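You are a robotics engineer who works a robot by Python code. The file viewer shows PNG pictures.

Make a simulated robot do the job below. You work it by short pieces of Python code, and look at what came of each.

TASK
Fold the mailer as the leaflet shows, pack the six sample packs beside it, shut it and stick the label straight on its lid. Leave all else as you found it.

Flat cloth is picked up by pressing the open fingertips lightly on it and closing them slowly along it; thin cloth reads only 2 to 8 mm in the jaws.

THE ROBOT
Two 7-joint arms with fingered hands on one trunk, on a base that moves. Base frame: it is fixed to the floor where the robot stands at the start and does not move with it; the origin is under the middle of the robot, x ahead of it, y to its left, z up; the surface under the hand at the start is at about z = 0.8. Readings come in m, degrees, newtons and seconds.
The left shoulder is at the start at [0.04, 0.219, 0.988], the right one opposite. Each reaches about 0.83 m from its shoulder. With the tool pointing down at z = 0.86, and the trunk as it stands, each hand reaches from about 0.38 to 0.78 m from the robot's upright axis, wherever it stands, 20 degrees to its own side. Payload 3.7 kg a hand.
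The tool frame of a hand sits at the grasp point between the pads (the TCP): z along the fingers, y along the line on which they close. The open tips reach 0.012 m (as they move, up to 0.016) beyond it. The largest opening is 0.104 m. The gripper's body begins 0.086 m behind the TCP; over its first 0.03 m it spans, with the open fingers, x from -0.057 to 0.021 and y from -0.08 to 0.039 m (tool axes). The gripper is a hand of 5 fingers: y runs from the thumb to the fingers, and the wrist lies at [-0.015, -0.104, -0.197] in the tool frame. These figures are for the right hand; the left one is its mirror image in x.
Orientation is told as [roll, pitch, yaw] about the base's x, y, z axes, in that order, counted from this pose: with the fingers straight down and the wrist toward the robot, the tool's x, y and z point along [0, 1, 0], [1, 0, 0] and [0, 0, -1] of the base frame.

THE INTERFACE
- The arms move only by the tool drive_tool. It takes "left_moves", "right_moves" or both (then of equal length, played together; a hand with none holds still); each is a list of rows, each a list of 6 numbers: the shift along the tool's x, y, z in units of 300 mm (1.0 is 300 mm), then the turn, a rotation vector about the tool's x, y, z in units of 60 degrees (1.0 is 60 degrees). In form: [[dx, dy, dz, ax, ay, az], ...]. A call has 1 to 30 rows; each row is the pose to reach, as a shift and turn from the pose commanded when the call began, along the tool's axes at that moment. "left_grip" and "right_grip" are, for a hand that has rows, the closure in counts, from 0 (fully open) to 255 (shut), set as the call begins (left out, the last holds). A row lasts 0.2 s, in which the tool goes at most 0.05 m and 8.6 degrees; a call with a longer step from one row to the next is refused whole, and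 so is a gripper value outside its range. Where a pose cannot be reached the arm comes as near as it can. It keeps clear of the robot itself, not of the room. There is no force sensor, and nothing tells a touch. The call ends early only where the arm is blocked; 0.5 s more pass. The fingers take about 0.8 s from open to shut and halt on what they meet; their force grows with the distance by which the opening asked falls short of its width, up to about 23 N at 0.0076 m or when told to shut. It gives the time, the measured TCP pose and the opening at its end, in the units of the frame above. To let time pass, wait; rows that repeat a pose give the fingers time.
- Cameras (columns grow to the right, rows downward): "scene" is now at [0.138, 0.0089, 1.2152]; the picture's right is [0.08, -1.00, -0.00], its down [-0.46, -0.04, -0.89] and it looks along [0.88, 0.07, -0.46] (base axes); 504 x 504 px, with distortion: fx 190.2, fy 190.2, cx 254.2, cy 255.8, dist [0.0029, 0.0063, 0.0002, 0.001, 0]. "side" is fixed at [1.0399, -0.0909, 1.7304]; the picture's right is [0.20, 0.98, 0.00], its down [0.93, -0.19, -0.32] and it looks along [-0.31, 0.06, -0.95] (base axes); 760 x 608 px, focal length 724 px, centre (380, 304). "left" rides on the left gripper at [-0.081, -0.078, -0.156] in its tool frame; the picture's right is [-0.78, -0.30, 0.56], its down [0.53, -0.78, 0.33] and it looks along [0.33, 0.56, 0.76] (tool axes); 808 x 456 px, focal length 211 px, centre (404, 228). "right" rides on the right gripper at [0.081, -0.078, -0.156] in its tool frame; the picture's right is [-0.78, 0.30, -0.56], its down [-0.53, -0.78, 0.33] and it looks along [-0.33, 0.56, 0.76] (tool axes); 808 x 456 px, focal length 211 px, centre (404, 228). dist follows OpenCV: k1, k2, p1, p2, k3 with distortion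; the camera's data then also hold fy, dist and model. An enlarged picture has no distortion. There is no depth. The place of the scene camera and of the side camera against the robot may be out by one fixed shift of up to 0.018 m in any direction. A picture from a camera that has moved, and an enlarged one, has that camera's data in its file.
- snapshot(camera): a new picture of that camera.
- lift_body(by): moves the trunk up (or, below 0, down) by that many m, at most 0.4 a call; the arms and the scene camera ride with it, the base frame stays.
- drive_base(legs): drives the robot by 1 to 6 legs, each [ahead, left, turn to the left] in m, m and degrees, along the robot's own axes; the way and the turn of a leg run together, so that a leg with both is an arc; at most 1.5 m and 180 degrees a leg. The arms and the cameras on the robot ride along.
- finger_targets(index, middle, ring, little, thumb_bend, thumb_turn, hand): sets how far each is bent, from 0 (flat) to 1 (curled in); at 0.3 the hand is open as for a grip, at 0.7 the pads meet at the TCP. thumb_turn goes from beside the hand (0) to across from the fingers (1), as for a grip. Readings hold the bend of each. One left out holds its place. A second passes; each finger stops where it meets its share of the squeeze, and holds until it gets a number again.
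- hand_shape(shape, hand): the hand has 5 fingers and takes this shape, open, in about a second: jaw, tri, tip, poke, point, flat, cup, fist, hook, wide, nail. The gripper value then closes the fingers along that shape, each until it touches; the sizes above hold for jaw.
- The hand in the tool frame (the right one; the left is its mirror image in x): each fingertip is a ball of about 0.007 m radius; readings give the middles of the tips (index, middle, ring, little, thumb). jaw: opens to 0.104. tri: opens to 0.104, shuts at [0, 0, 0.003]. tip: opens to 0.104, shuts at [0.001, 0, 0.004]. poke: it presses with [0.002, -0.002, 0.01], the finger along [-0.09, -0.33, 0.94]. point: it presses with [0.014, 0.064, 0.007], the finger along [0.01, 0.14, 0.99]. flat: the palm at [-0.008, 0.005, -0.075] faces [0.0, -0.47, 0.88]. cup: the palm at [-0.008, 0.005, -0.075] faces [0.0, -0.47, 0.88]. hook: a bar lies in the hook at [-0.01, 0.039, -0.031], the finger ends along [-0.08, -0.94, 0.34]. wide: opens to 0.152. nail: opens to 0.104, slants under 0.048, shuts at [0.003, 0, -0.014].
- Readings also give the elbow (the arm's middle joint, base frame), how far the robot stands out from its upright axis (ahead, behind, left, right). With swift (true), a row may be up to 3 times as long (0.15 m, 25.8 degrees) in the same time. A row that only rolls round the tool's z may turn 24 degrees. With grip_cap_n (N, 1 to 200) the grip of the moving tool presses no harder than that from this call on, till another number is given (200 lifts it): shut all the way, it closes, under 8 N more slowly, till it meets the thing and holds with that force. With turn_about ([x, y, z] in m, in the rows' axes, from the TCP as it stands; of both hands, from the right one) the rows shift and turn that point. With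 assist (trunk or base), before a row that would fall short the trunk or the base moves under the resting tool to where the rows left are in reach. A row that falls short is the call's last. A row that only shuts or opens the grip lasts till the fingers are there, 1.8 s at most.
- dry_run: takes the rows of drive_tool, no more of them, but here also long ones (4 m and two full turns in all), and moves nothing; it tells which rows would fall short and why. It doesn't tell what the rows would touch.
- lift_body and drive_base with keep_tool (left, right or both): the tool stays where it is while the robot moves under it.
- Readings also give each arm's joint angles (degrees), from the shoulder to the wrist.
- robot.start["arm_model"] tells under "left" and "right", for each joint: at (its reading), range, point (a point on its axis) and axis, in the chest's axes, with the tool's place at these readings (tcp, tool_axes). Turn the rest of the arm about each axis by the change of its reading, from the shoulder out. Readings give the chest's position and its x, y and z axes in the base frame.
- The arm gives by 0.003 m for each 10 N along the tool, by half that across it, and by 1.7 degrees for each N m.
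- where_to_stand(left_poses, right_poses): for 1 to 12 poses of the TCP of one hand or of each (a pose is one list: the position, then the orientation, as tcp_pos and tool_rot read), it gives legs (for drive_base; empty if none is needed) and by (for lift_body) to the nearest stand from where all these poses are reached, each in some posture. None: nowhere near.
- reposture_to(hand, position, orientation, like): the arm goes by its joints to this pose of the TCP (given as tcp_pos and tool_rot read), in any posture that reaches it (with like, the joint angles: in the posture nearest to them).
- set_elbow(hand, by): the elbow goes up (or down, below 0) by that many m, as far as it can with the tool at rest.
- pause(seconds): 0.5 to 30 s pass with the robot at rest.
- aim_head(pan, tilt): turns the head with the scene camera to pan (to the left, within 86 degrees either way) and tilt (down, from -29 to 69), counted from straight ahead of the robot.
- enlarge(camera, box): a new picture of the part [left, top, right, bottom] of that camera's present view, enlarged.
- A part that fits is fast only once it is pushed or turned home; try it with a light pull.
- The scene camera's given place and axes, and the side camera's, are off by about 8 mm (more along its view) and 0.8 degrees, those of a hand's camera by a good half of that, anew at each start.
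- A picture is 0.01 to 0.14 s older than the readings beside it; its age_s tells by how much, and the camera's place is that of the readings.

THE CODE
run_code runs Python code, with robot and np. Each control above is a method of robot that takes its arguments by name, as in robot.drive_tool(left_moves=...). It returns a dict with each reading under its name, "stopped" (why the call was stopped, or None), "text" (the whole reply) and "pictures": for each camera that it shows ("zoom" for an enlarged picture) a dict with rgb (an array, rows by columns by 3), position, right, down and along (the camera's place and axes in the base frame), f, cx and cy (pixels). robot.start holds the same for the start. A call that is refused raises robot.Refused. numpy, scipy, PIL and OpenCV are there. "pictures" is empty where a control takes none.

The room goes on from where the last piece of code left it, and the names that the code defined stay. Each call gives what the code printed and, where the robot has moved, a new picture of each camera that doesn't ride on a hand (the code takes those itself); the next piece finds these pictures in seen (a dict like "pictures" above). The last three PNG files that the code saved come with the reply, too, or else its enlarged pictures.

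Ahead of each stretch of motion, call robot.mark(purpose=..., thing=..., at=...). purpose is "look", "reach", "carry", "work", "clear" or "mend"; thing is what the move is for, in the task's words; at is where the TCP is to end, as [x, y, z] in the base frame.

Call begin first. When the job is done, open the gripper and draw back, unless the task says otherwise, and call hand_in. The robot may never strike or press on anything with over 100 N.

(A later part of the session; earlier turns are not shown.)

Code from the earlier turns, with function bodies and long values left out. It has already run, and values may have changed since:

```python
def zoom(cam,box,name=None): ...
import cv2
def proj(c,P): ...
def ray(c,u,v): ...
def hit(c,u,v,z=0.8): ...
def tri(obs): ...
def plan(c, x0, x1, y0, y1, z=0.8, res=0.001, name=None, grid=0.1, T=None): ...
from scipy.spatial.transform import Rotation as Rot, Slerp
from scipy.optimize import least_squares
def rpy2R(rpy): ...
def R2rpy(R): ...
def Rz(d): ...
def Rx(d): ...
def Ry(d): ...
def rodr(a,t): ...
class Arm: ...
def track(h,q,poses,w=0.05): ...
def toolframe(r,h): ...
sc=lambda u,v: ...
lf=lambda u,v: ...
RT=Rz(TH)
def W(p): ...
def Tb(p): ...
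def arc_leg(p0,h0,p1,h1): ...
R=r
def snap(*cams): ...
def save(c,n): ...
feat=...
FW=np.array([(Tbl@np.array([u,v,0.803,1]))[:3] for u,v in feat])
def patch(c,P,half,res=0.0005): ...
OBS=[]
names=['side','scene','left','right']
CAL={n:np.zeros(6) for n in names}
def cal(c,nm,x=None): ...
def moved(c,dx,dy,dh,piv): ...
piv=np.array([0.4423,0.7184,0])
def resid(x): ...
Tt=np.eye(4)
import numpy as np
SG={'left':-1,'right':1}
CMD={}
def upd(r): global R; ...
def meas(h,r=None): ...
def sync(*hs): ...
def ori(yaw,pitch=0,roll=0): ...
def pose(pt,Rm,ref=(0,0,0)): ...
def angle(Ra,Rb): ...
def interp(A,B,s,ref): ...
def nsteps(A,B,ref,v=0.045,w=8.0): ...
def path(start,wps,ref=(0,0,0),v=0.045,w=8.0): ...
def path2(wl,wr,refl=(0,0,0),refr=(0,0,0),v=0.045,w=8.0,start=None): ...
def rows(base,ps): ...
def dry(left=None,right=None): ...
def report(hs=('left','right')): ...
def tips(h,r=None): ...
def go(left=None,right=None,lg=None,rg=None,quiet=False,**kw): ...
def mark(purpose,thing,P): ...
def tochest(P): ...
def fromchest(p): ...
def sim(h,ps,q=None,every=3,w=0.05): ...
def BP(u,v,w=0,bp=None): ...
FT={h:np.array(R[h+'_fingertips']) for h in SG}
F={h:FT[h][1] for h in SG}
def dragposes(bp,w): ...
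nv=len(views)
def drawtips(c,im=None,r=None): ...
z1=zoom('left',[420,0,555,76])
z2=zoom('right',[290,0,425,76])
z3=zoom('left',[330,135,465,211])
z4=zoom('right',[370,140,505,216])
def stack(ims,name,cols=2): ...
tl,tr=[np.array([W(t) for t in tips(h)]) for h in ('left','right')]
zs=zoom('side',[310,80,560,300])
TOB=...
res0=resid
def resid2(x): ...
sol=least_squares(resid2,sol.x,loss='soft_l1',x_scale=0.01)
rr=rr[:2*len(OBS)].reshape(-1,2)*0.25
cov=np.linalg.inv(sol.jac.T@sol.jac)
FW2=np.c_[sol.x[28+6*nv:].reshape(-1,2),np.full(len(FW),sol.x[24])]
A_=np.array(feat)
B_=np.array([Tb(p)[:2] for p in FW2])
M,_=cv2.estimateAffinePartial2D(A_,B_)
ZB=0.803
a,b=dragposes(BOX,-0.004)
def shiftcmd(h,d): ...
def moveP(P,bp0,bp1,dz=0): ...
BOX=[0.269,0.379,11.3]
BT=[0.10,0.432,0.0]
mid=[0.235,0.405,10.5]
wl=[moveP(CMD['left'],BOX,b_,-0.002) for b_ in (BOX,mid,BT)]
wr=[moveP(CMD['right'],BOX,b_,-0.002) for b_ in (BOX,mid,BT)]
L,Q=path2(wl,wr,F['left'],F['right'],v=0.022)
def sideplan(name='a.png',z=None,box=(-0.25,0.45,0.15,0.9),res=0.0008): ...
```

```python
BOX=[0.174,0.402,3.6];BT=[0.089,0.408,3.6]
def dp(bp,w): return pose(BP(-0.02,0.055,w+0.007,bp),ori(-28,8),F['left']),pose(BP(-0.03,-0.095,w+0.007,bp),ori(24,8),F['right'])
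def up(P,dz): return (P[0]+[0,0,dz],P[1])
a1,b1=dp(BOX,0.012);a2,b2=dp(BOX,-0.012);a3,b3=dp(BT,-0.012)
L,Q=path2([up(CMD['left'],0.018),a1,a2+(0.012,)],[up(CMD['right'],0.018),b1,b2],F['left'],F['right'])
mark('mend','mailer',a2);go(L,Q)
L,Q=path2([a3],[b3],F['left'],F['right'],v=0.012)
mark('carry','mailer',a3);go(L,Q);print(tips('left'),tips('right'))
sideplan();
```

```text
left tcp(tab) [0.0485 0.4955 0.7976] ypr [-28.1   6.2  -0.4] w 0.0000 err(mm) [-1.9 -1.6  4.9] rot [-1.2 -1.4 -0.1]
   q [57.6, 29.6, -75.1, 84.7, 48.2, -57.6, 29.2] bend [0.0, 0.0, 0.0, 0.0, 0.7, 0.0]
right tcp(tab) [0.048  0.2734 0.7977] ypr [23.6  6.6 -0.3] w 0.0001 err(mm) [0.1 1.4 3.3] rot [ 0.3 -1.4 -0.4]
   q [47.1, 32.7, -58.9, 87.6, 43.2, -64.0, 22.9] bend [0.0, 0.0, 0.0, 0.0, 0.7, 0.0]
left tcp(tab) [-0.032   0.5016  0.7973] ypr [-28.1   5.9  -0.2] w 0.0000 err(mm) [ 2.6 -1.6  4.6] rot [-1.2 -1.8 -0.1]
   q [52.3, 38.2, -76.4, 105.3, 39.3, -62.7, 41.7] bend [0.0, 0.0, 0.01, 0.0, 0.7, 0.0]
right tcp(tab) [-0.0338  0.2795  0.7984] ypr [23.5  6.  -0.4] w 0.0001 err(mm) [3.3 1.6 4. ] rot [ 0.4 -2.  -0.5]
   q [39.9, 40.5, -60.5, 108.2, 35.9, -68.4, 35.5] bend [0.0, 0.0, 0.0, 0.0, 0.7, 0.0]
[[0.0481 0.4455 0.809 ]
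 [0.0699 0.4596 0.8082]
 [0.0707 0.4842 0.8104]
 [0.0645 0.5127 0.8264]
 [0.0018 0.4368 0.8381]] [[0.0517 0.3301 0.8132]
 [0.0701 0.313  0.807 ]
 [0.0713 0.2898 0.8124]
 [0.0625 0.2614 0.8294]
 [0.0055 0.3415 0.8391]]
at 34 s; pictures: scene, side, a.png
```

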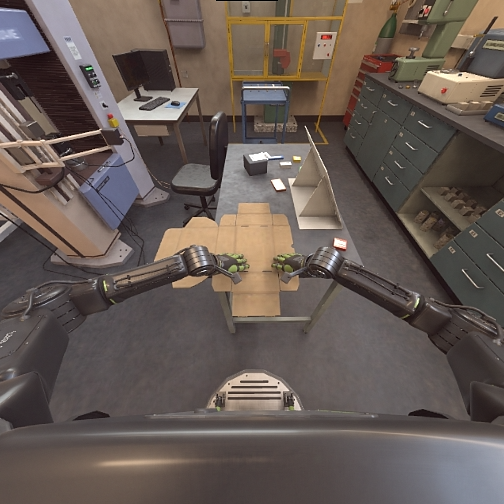

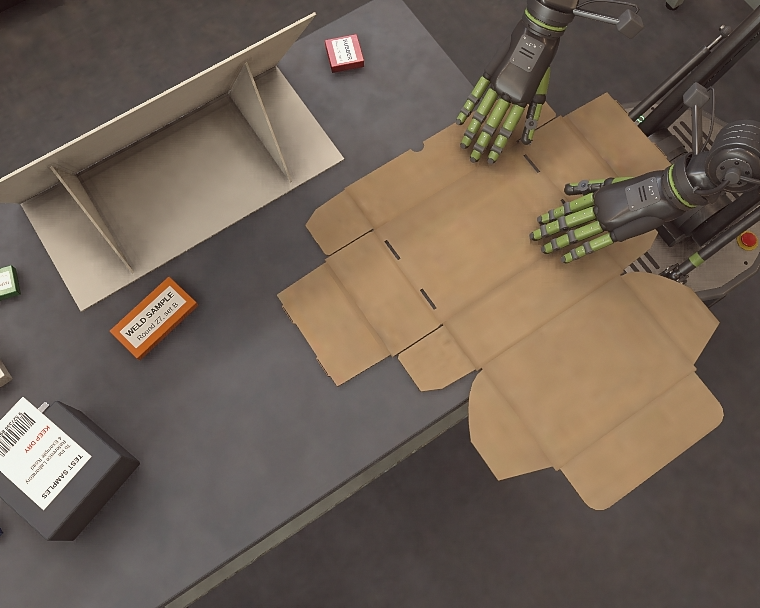

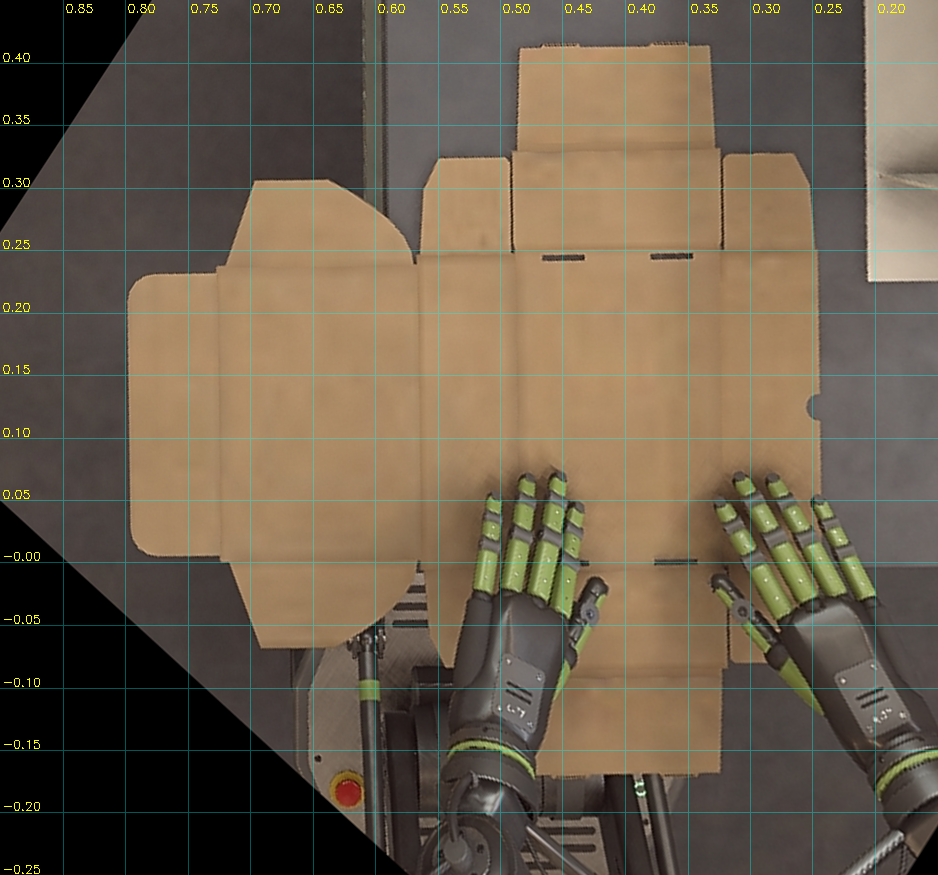

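```python
def sh(P,d): return (P[0]+RT@np.array(d,float),P[1])
L,Q=path2([sh(CMD['left'],[-0.034,0,0])],[sh(CMD['right'],[-0.034,0,0])],F['left'],F['right'],v=0.012)
mark('carry','mailer',L[-1]);go(L,Q)
sideplan();
```

```text
left tcp(tab) [-0.0654  0.5009  0.7978] ypr [-28.    5.7  -0.1] w 0.0959 err(mm) [ 3.3 -2.3  5.1] rot [-1.2 -2.   0. ]
   q [49.6, 40.6, -76.7, 112.6, 35.0, -65.3, 46.0] bend [0.0, 0.0, 0.0, 0.0, 0.7, 0.0]
right tcp(tab) [-0.0668  0.2795  0.7989] ypr [23.7  5.9 -0.4] w 0.0959 err(mm) [4.3 1.5 4.5] rot [ 0.5 -2.1 -0.3]
   q [36.5, 43.3, -60.7, 115.2, 32.9, -69.9, 39.2] bend [0.01, 0.0, 0.0, 0.0, 0.7, 0.0]
at 35 s; pictures: scene, side, a.png
```

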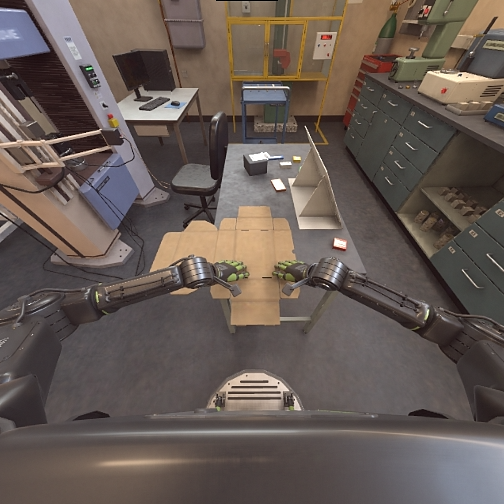

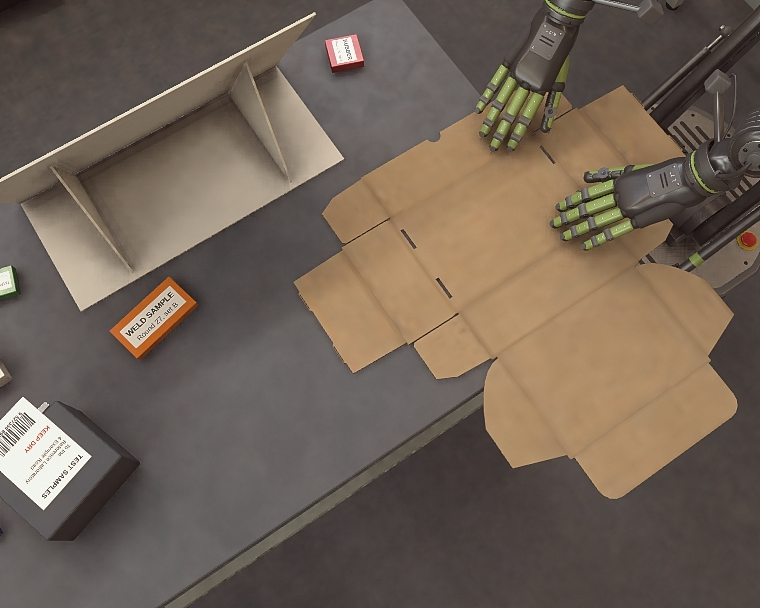

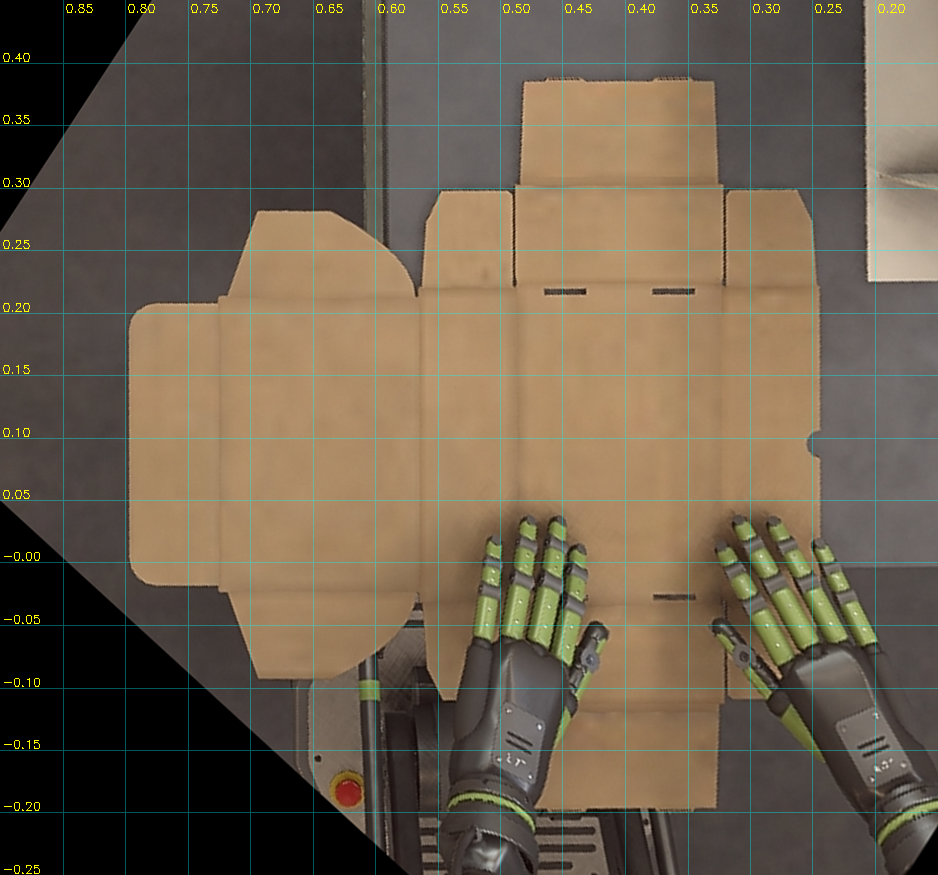

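```python
lib3='''
def hinge(p,ax,deg):
    T=np.eye(4);Rm=rodr(np.array(ax,float),np.radians(deg));T[:3,:3]=Rm;T[:3,3]=np.array(p)-Rm@np.array(p);return T
def boxmodel(A):
    g=lambda k:A.get(k,0);out={}
    def put(n,T,pts): out[n]=np.array([(T@[u,v,0,1])[:3] for u,v in pts])
    put('base',np.eye(4),[(-.127,-.082),(.127,-.082),(.127,.082),(-.127,.082)])
    TF=hinge([0,-.082,0],[-1,0,0],g('F'));TB=hinge([0,.082,0],[1,0,0],g('B'))
    put('F',TF,[(-.125,-.082),(.125,-.082),(.125,-.160),(-.125,-.160)])
    put('B',TB,[(-.125,.082),(.125,.082),(.125,.159),(-.125,.159)])
    TL=TB@hinge([0,.159,0],[1,0,0],g('L'));put('L',TL,[(-.117,.159),(.117,.159),(.117,.318),(-.117,.318)])
    put('T',TL@hinge([0,.318,0],[1,0,0],g('T')),[(-.112,.318),(.112,.318),(.112,.372),(.107,.385),(.094,.390),(-.094,.390),(-.107,.385),(-.112,.372)])
    for s,n in((-1,'n'),(1,'p')):
        ax=[0,-s,0]
        ear=[(.125,.085),(.198,.085),(.202,.089),(.202,.142),(.178,.154),(.125,.157)]
        put('eF'+n,TF@hinge([s*.125,0,0],ax,g('eF'+n)),[(s*u,-v) for u,v in ear])
        put('eB'+n,TB@hinge([s*.125,0,0],ax,g('eB'+n)),[(s*u,v) for u,v in ear])
        put('W'+n,TL@hinge([s*.117,0,0],ax,g('W'+n)),[(s*u,v) for u,v in [(.117,.162),(.135,.166),(.152,.178),(.170,.200),(.185,.229),(.185,.288),(.117,.312)]])
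        TS=hinge([s*.128,0,0],ax,g('S'+n));put('S'+n,TS,[(s*.128,-.083),(s*.206,-.083),(s*.206,.083),(s*.128,.083)])
        TI=TS@hinge([s*.206,0,0],ax,g('I'+n)/2)@hinge([s*.213,0,0],ax,g('I'+n)/2)
        put('I'+n,TI,[(s*.213,-.079),(s*.289,-.077),(s*.289,.077),(s*.213,.079)])
    return out
def BW(p,bp=None): return W(BP(*p,bp=bp))
def toB(p,bp=None):
    bp=BOX if bp is None else bp
    p=np.array(p,float);return np.r_[Rz(-bp[2])[:2,:2]@(p[:2]-bp[:2]),p[2]-ZB]
def overlay(c,A,im=None,bp=None,col=(0,255,255),only=None):
    im=c['rgb'].copy() if im is None else im
    for n,P in boxmodel(A).items():
        if only and n not in only: continue
        P=np.array([BW(p,bp) for p in P]);P=np.r_[P,P[:1]]
        for a,b in zip(P[:-1],P[1:]):
            q=np.linspace(a,b,12);ok=(q-c['position'])@c['along']>0.02
            if ok.sum()<2: continue
            uv=np.clip(proj(c,q[ok]),-5000,5000)
            cv2.polylines(im,[np.int32(uv*16-8)],False,col,1,cv2.LINE_AA,4)
    return im
def cam(n): return cal(robot.snapshot(camera=n)['pictures'][n],n)
def czoom(n,box): return cal(zoom(n,[int(x) for x in box]),n)
def zat(n,P,half):
    c=cam(n);u,v=proj(c,P)[0];d=(P-c['position'])@c['along'];h,w=c['rgb'].shape[:2]
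    hy=min(max(half*c['f']/d,h/12),h/2);hx=hy*w/h
    u=np.clip(u,hx,w-hx);v=np.clip(v,hy,h-hy)
    return czoom(n,[u-hx,v-hy,u+hx,v+hy])
def btips(h): return np.array([toB(t) for t in tips(h)])
def bpose(p,yaw,pitch=0,roll=0,ref=(0,0,0)): return pose(BP(*p),ori(BOX[2]+yaw,pitch,roll),ref)
def ptips(P,T): return np.array([toB(Tb(P[0]+P[1]@t)) for t in T])
'''
open('lib3.py','w').write(lib3);exec(lib3)
BOX=[0.095,0.404,0.2]
FT['right']=np.array([[0.0111,0.093,-0.020],[-0.0105,0.106,-0.0195],[-0.0327,0.098,-0.0238],[-0.054,0.0731,-0.0328],[0.041,0.056,-0.047]])
FT['left']=FT['right']*[-1,1,1];F={h:FT[h][1] for h in SG}
def arcF(phi,u,r=0.06,off=0.009):
    c,s=np.cos(np.radians(phi)),np.sin(np.radians(phi));return (u,-0.082-r*c-off*s,r*s-off*c)
fr=F['right']
pre=[bpose((-0.075,-0.115,0.03),28,4,ref=fr),bpose((-0.126,-0.182,0.025),45,-22,ref=fr),bpose((-0.126,-0.185,-0.018),48,-30,ref=fr),bpose((-0.124,-0.142,-0.018),48,-30,ref=fr)]
fold=[bpose(arcF(0,-0.124),48,-30,ref=fr),bpose(arcF(22,-0.122),50,-27,ref=fr),bpose(arcF(45,-0.10),58,-18,ref=fr),bpose(arcF(70,-0.08),66,-8,ref=fr),bpose(arcF(90,-0.07),70,-2,ref=fr),bpose(arcF(108,-0.07),72,0,ref=fr)]
for P in pre+fold: print(ptips(P,FT['right']).round(3).tolist())
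Q1=path(CMD['right'],pre,fr,v=0.035);Q2=path(pre[-1],fold,fr,v=0.015)
sim('right',Q1+Q2);dry(right=Q1+Q2);
```

```text
[[-0.097, -0.102, 0.031], [-0.075, -0.115, 0.03], [-0.071, -0.138, 0.035], [-0.083, -0.168, 0.046], [-0.142, -0.092, 0.061]]
[[-0.15, -0.175, 0.021], [-0.126, -0.182, 0.025], [-0.117, -0.204, 0.026], [-0.12, -0.238, 0.025], [-0.202, -0.186, 0.032]]
[[-0.15, -0.179, -0.024], [-0.126, -0.185, -0.018], [-0.116, -0.207, -0.018], [-0.117, -0.24, -0.023], [-0.202, -0.193, -0.019]]
[[-0.148, -0.136, -0.024], [-0.124, -0.142, -0.018], [-0.114, -0.164, -0.018], [-0.115, -0.197, -0.023], [-0.2, -0.15, -0.019]]
[[-0.148, -0.136, -0.015], [-0.124, -0.142, -0.009], [-0.114, -0.164, -0.009], [-0.115, -0.197, -0.014], [-0.2, -0.15, -0.01]]
[[-0.146, -0.136, 0.009], [-0.122, -0.141, 0.014], [-0.111, -0.162, 0.014], [-0.111, -0.196, 0.011], [-0.198, -0.152, 0.016]]
[[-0.125, -0.13, 0.033], [-0.1, -0.131, 0.036], [-0.086, -0.15, 0.038], [-0.082, -0.184, 0.039], [-0.173, -0.151, 0.047]]
[[-0.105, -0.114, 0.052], [-0.08, -0.111, 0.053], [-0.063, -0.128, 0.056], [-0.054, -0.16, 0.062], [-0.149, -0.139, 0.074]]
[[-0.095, -0.096, 0.06], [-0.07, -0.091, 0.06], [-0.052, -0.106, 0.064], [-0.041, -0.137, 0.072], [-0.136, -0.121, 0.086]]
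[[-0.095, -0.078, 0.06], [-0.07, -0.072, 0.06], [-0.051, -0.086, 0.064], [-0.039, -0.117, 0.073], [-0.134, -0.104, 0.087]]
0 [ 37.  48. -60. 117.  37. -68.  36.] elbow [-0.31 -0.03  1.01] wrist [-0.14  0.21  1.01] 
3 [ 24.  67. -58. 119.  38. -30.  25.] elbow [-0.38 -0.09  1.06] wrist [-0.19  0.11  0.97] 
6 [ 35.  70. -87.  99.  41.  17.  14.] elbow [-0.38 -0.1   1.08] wrist [-0.21  0.02  0.87] 
9 [ 29.  62. -83.  93.  42.  20.   8.] elbow [-0.37 -0.08  1.04] wrist [-0.21  0.06  0.83] 
12 [ 38.  67. -87. 101.  37.  14.  16.] elbow [-0.36 -0.09  1.07] wrist [-0.19  0.05  0.88] 
15 [  79.   63. -125.  101.   15.   12.   50.] elbow [-0.3  -0.08  1.14] wrist [-0.14  0.05  0.94] 
18 [ 102.   51. -144.   98.   -4.   17.   80.] elbow [-0.24 -0.05  1.21] wrist [-0.07  0.08  1.  ] 
21 [ 105.   42. -143.   95.  -25.   21.  104.] elbow [-0.21 -0.01  1.23] wrist [-0.04  0.12  1.04] 
22 [ 105.   41. -142.   94.  -28.   22.  108.] elbow [-0.21 -0.01  1.23] wrist [-0.03  0.13  1.04] 
DRY: every row is in reach
right fingertips at the last pose, as now bent (base frame): [[0.551, 0.23, 0.867], [0.563, 0.208, 0.863], [0.556, 0.185, 0.867], [0.537, 0.161, 0.881], [0.509, 0.256, 0.89]]
at 35 s; pictures: scene, side
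```

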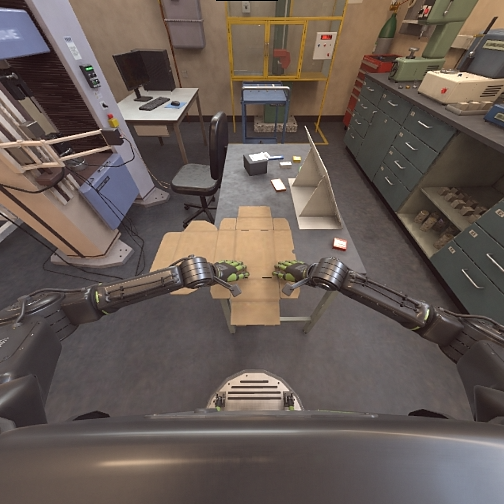

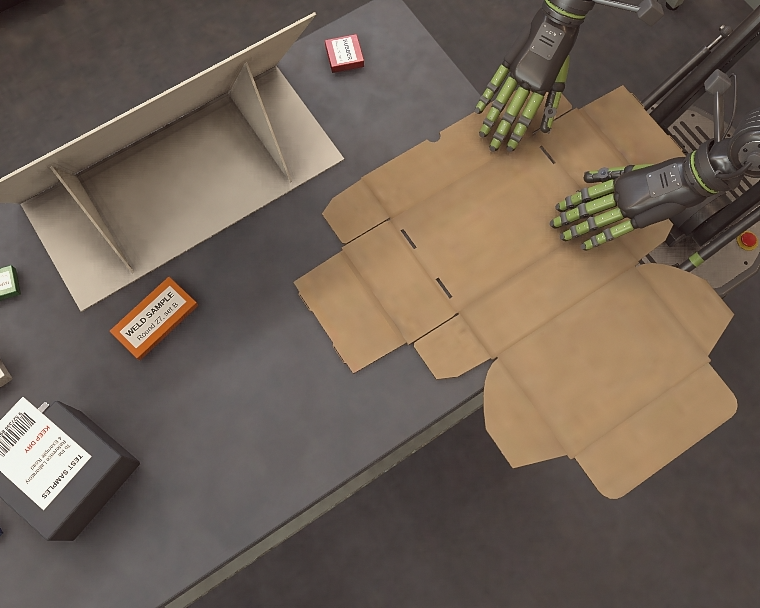

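```python
mark('reach','front wall of the mailer',pre[-1]);go(right=Q1);print(btips('right'))
Q2a=path(CMD['right'],fold[:2],fr,v=0.012)
mark('work','front wall of the mailer',fold[1]);go(right=Q2a);print(btips('right'))
save(overlay(zat('scene',BW((-0.1,-0.08,0.02)),0.16),{'F':22}),'a.png')
c=cam('left');save(overlay(c,{'F':22}),'l.png');c=cam('right');save(overlay(c,{'F':22}),'r.png')
```

```text
right tcp(tab) [-0.0882  0.209   0.7138] ypr [ 48.1 -29.9  -0.4] w 0.0959 err(mm) [ 2.8  1.6 -1.3] rot [-0.3 -0.2 -0.3]
   q [25.8, 60.9, -77.7, 93.0, 38.0, 18.0, 10.7] bend [0.01, 0.01, 0.0, 0.0, 0.7, 0.0]
[[-0.1453 -0.1332 -0.0209]
 [-0.1218 -0.1401 -0.0242]
 [-0.1107 -0.1618 -0.0189]
 [-0.1112 -0.196  -0.0166]
 [-0.1974 -0.148  -0.0206]]
right tcp(tab) [-0.091   0.203   0.7496] ypr [ 50.4 -26.8  -0.5] w 0.0000 err(mm) [-1.7 -0.5 -2. ] rot [-0.4 -0.2 -0. ]
   q [34.4, 66.5, -83.5, 100.5, 34.3, 12.6, 17.8] bend [0.0, 0.01, 0.0, 0.0, 0.7, 0.0]
[[-0.1483 -0.1349  0.0109]
 [-0.1247 -0.141   0.0071]
 [-0.1125 -0.1621  0.0129]
 [-0.1116 -0.1961  0.0166]
 [-0.1998 -0.1516  0.0137]]
at 39 s; pictures: scene, side, a.png, l.png, r.png
```

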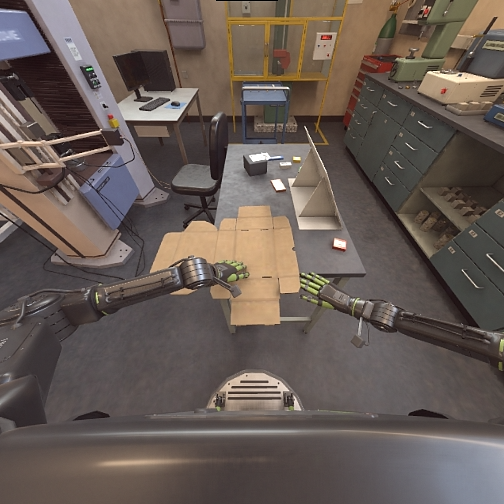

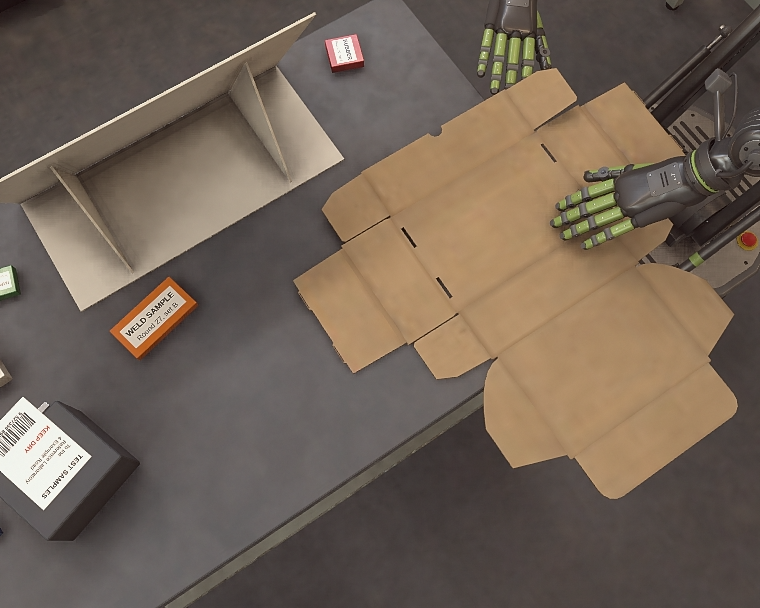

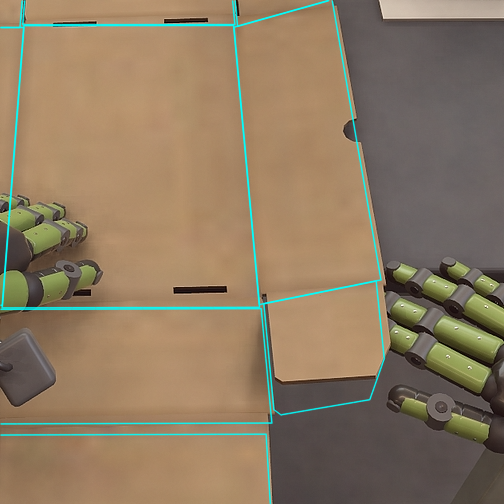

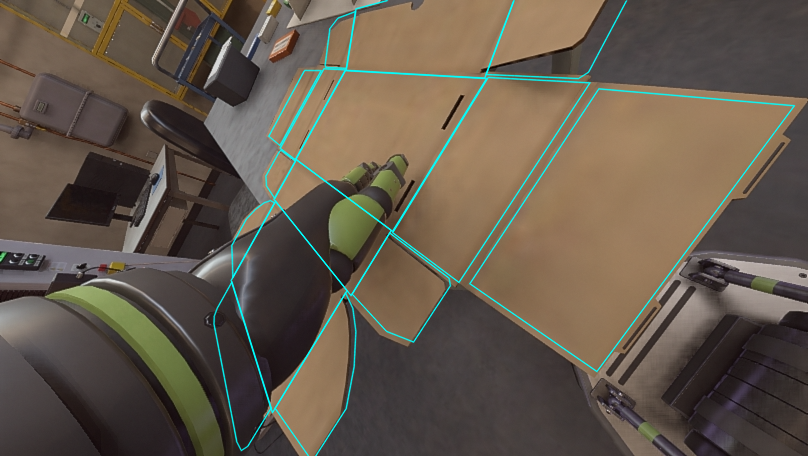

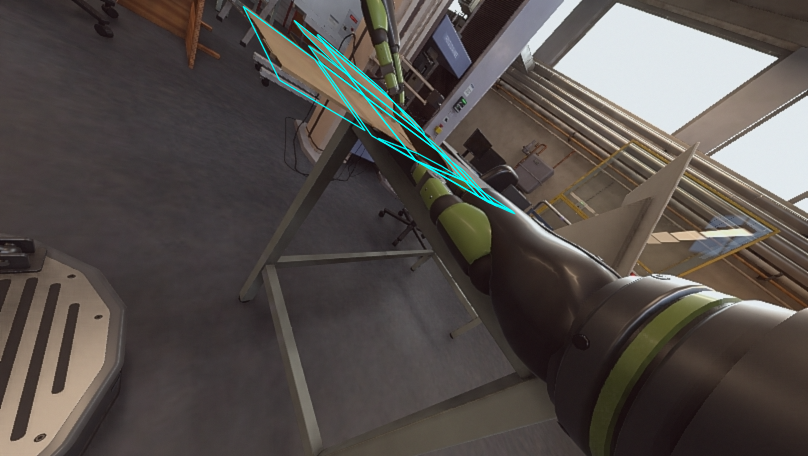

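```python
fold=[bpose(arcF(36,-0.118,0.058,0.007),50,-25,8,ref=fr),bpose(arcF(52,-0.098,0.058,0.007),58,-18,8,ref=fr),bpose(arcF(72,-0.08,0.058),66,-8,6,ref=fr),bpose(arcF(90,-0.07,0.058),70,-2,3,ref=fr),bpose(arcF(112,-0.07,0.058),72,0,0,ref=fr)]
Q2=path(CMD['right'],fold,fr,v=0.015)
mark('work','front wall of the mailer',fold[-1]);go(right=Q2);print(btips('right'))
save(overlay(zat('scene',BW((-0.0,-0.08,0.03)),0.2),{'F':112}),'a.png')
back=[bpose(arcF(90,-0.07,0.058),70,-2,0,ref=fr),bpose(arcF(62,-0.075,0.058),68,-4,0,ref=fr)]
go(right=path(CMD['right'],back,fr,v=0.02));print(btips('right'))
save(overlay(zat('scene',BW((-0.0,-0.08,0.03)),0.2),{'F':80}),'b.png')
c=cam('right');save(overlay(c,{'F':80}),'r.png')
```

```text
right tcp(tab) [-0.0155  0.2328  0.8392] ypr [71.6 -0.1 -0.2] w 0.0961 err(mm) [ 1.6 -4.6 -1.4] rot [ 0.  -0.2 -0.6]
   q [107.6, 37.9, -147.9, 94.5, -14.2, 19.5, 97.1] bend [0.03, 0.01, 0.0, 0.0, 0.7, 0.0]
[[-0.0908 -0.0785  0.0579]
 [-0.0673 -0.0746  0.0547]
 [-0.0488 -0.0879  0.0607]
 [-0.0342 -0.1151  0.0754]
 [-0.1321 -0.1045  0.0833]]
right tcp(tab) [-0.0294  0.1941  0.8204] ypr [67.9 -3.9 -0.2] w 0.0000 err(mm) [-1.3  0.6 -2.7] rot [-0.2 -0.1 -0.3]
   q [98.7, 51.2, -138.2, 95.0, -28.0, 20.4, 100.7] bend [0.0, 0.0, 0.0, 0.0, 0.7, 0.0]
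[[-0.1    -0.1165  0.0499]
 [-0.0759 -0.1168  0.0443]
 [-0.0583 -0.1324  0.0484]
 [-0.0458 -0.1614  0.0617]
 [-0.143  -0.145   0.0681]]
at 43 s; pictures: scene, side, a.png, b.png, r.png
```

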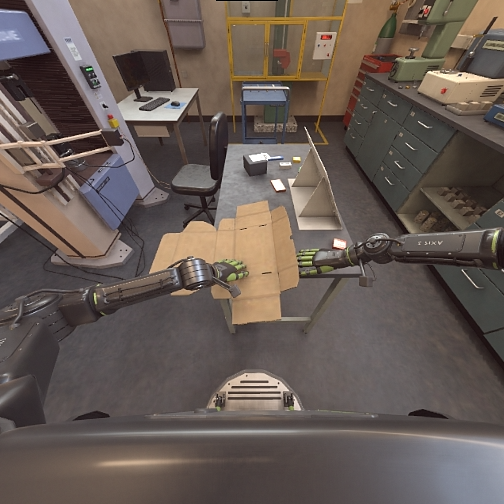

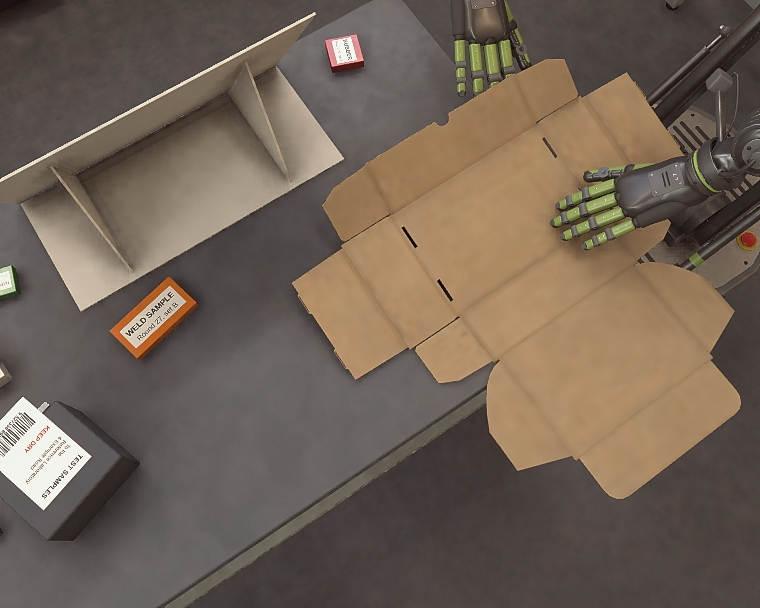

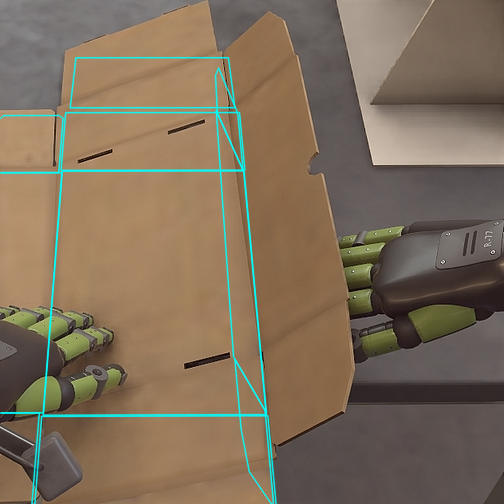

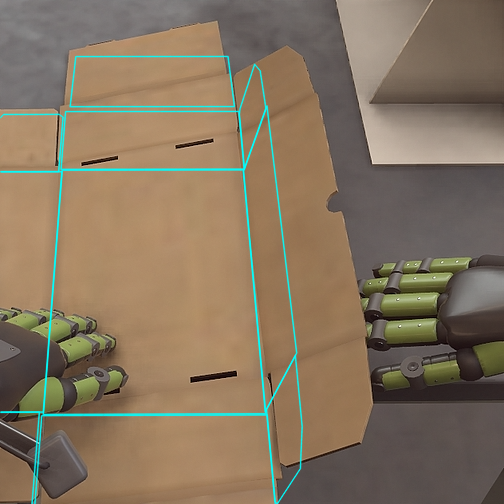

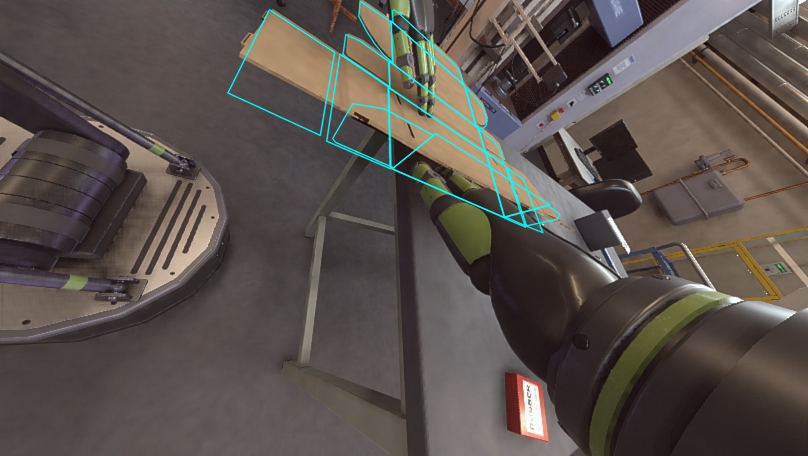

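```python
fl=F['left']
low=bpose((-0.09,-0.132,0.015),60,-14,0,ref=fr)
mark('mend','mailer',low)
go(right=path(CMD['right'],[low],fr,v=0.015))
hold=bpose((-0.045,-0.018,0.007-0.014),-42,10,0,ref=fl)
L=path(CMD['left'],[up(CMD['left'],0.035),up(hold,0.045),hold+(0.012,)],fl,v=0.03)
mark('mend','base of the mailer',hold);go(left=L);print(btips('left'),btips('right'))
save(overlay(zat('scene',BW((-0.0,-0.08,0.03)),0.2),{'F':25}),'a.png')
c=cam('right');save(overlay(c,{'F':25}),'r.png')
sideplan('b.png');
```

```text
right tcp(tab) [-0.0526  0.1907  0.771 ] ypr [ 60.  -13.8  -0.3] w 0.0958 err(mm) [-0.1 -1.1 -2.4] rot [-0.3 -0.2 -0.3]
   q [72.3, 61.6, -115.7, 95.8, -20.5, 13.9, 83.0] bend [0.0, 0.0, 0.0, 0.0, 0.7, 0.0]
left tcp(tab) [-0.0359  0.4464  0.7989] ypr [-41.7   7.8  -0.1] w 0.0001 err(mm) [ 1.4 -3.5  3.7] rot [-1.5 -1.6  0.1]
   q [54.9, 30.1, -78.2, 99.8, 45.7, -62.2, 28.8] bend [0.0, 0.0, 0.0, 0.0, 0.7, 0.0]
[[-0.0661 -0.0298  0.0054]
 [-0.0404 -0.0231  0.0036]
 [-0.0342  0.0004  0.0066]
 [-0.0337  0.0299  0.0225]
 [-0.1125 -0.0291  0.0346]] [[-0.1129 -0.1332  0.0146]
 [-0.0903 -0.1344  0.0114]
 [-0.0749 -0.1525  0.0155]
 [-0.0676 -0.1846  0.0248]
 [-0.1619 -0.1555  0.0274]]
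at 46 s; pictures: scene, side, a.png, r.png, b.png
```

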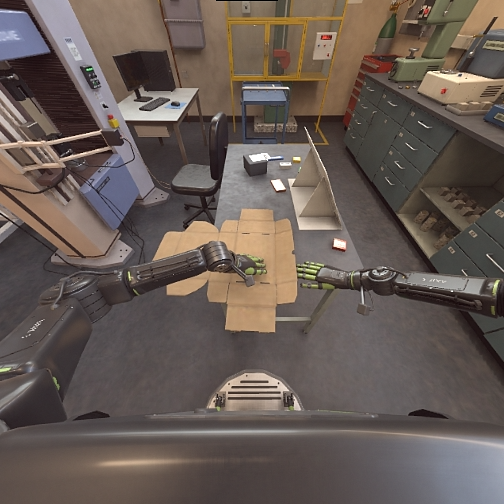

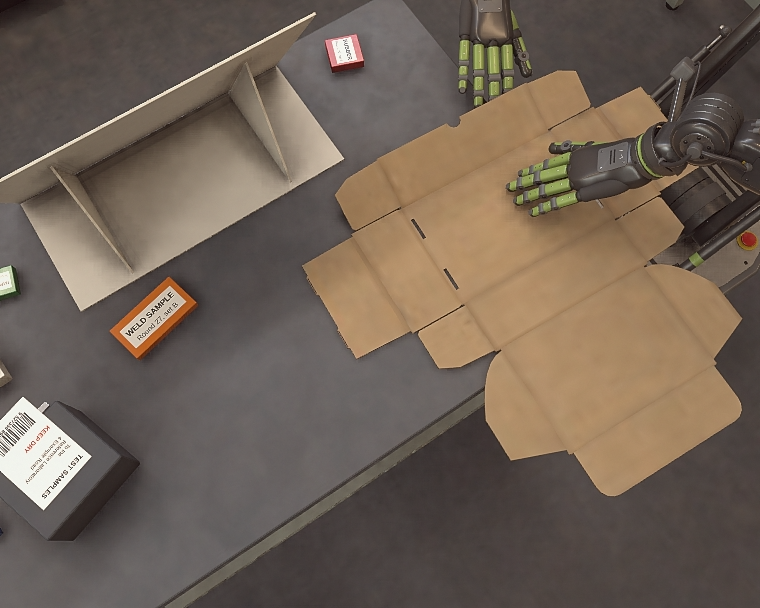

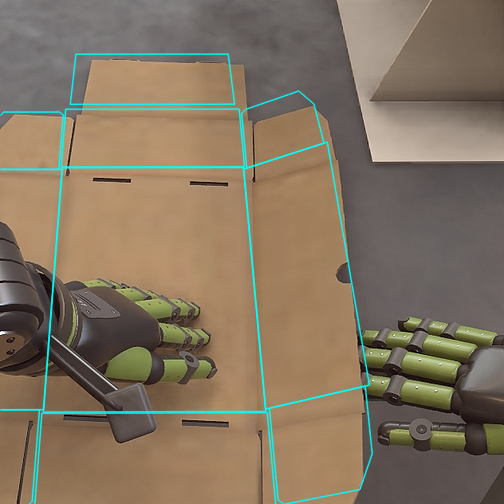

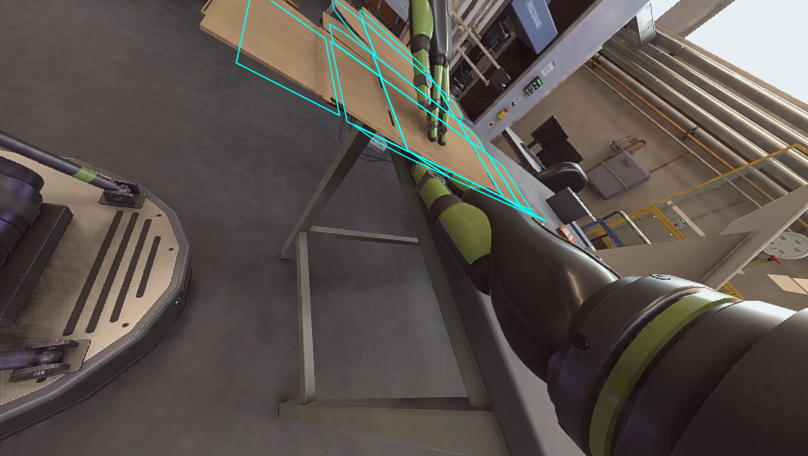

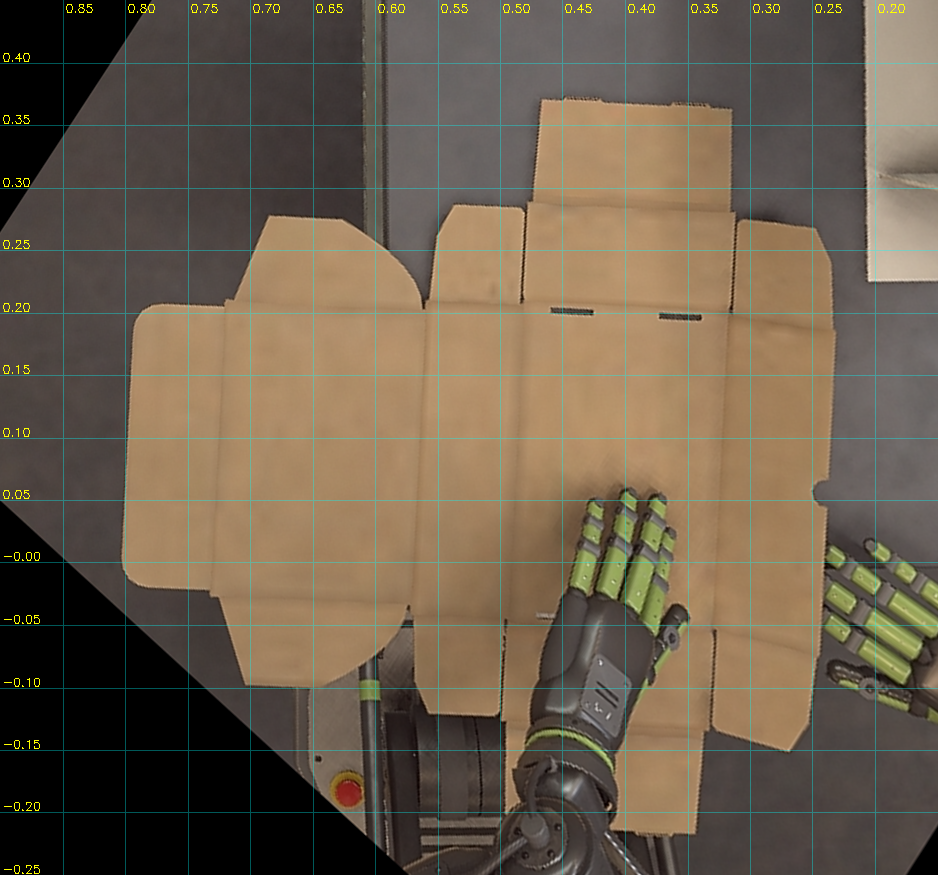

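```python
BOX=[0.077,0.406,-3.1]
print(btips('right'))
fold=[bpose(arcF(40,-0.068,0.06,0.007),64,-12,4,ref=fr),bpose(arcF(65,-0.062,0.06,0.007),68,-8,4,ref=fr),bpose(arcF(90,-0.058,0.062),72,-4,2,ref=fr),bpose(arcF(118,-0.058,0.062),72,-2,0,ref=fr)]
Q2=path(CMD['right'],fold,fr,v=0.014)
mark('work','front wall of the mailer',fold[-1]);go(right=Q2);print(btips('right'),btips('left'))
save(overlay(zat('scene',BW((-0.0,-0.08,0.03)),0.2),{'F':118}),'a.png')
c=cam('right');save(overlay(c,{'F':118}),'r.png');c=cam('left');save(overlay(c,{'F':118}),'l.png')
```

```text
[[-0.0869 -0.1405  0.0146]
 [-0.0644 -0.1404  0.0114]
 [-0.0479 -0.1576  0.0155]
 [-0.0387 -0.1892  0.0248]
 [-0.1346 -0.1656  0.0274]]
right tcp(tab) [-0.0326  0.2541  0.8401] ypr [68.9 -2.3  0.1] w 0.0000 err(mm) [-0.7  0.1  1.3] rot [ 0.3 -0.   0. ]
   q [103.3, 43.1, -140.0, 100.3, -39.2, 15.0, 120.2] bend [0.0, 0.01, 0.0, 0.0, 0.7, 0.0]
[[-0.0835 -0.0627  0.0668]
 [-0.0584 -0.0618  0.0601]
 [-0.0399 -0.0751  0.0652]
 [-0.0251 -0.1027  0.079 ]
 [-0.1232 -0.0934  0.0865]] [[-0.0421 -0.0338  0.0108]
 [-0.0217 -0.0217  0.0052]
 [-0.0141  0.0001  0.0101]
 [-0.0158  0.0297  0.0258]
 [-0.0907 -0.0343  0.0369]]
at 48 s; pictures: scene, side, a.png, r.png, l.png
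```

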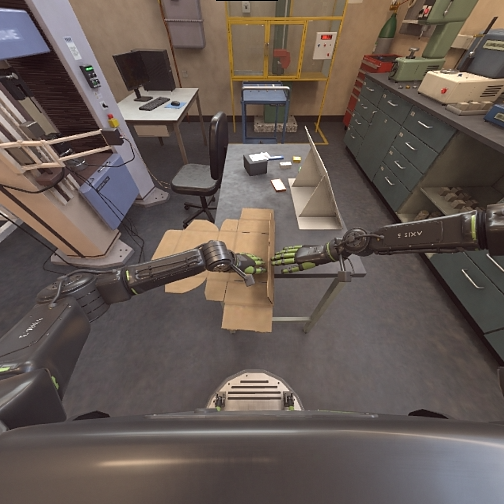

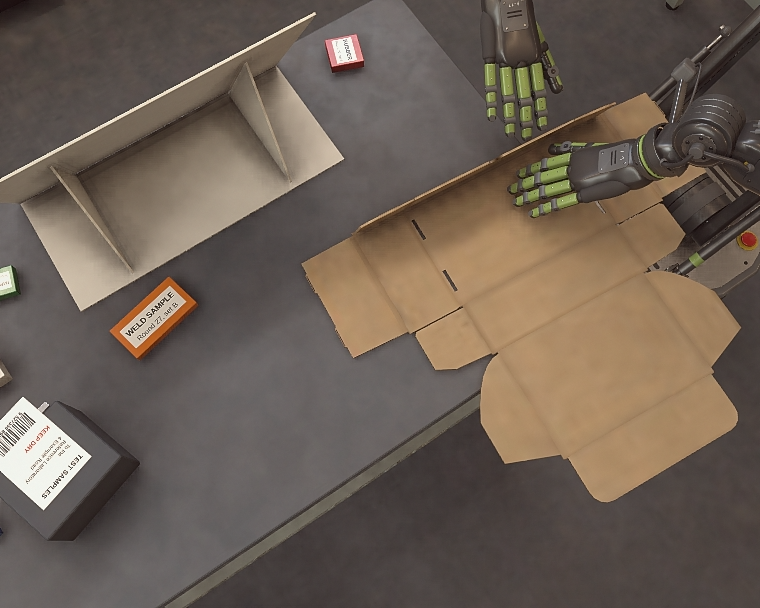

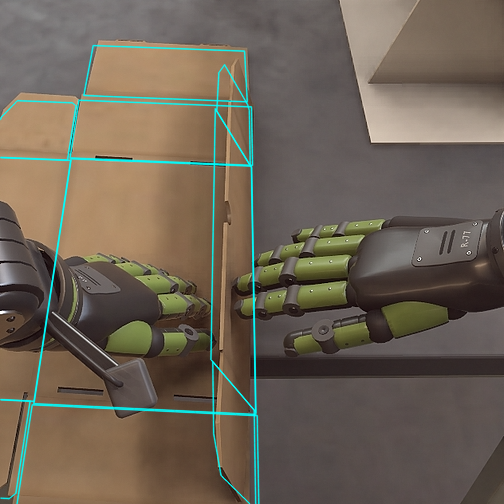

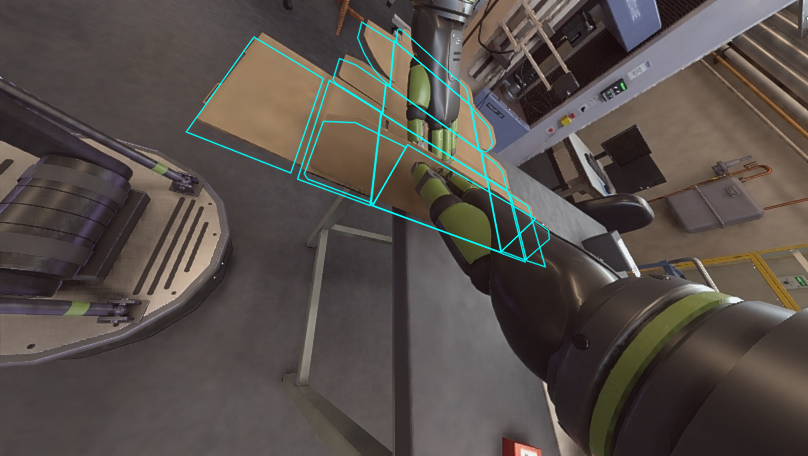

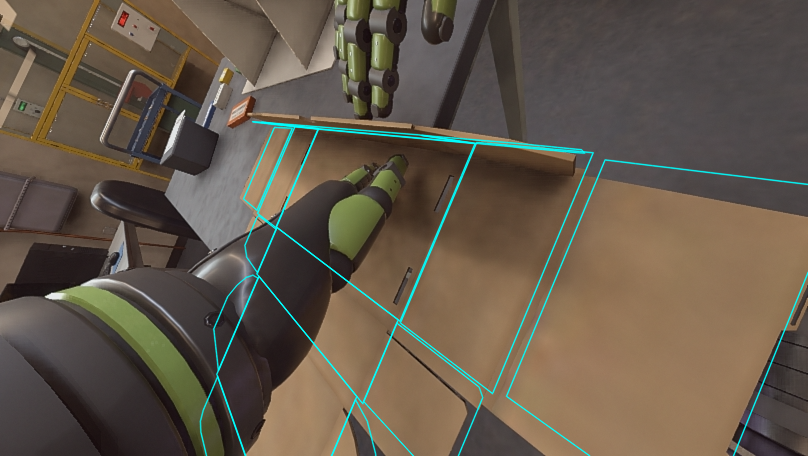

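```python
back=[bpose(arcF(90,-0.06,0.06),72,-3,0,ref=fr),bpose(arcF(58,-0.065,0.06),70,-5,0,ref=fr)]
mark('work','front wall of the mailer',back[-1])
go(right=path(CMD['right'],back,fr,v=0.025));print(btips('right'))
sideplan('b.png');
save(zat('scene',BW((-0.0,-0.08,0.03)),0.2),'a.png')
c=cam('left');save(c,'l.png')
```

```text
right tcp(tab) [-0.044   0.1975  0.8191] ypr [67.  -5.2 -0.2] w 0.0000 err(mm) [ 0.9  0.6 -1.3] rot [ 0.1 -0.3  0.1]
   q [96.2, 56.1, -133.1, 99.7, -40.7, 19.8, 111.1] bend [0.0, 0.0, 0.0, 0.0, 0.7, 0.0]
[[-0.0894 -0.1219  0.0505]
 [-0.0631 -0.1194  0.0469]
 [-0.0463 -0.1357  0.0492]
 [-0.0327 -0.1644  0.062 ]
 [-0.1305 -0.1522  0.068 ]]
at 50 s; pictures: scene, side, b.png, a.png, l.png
```

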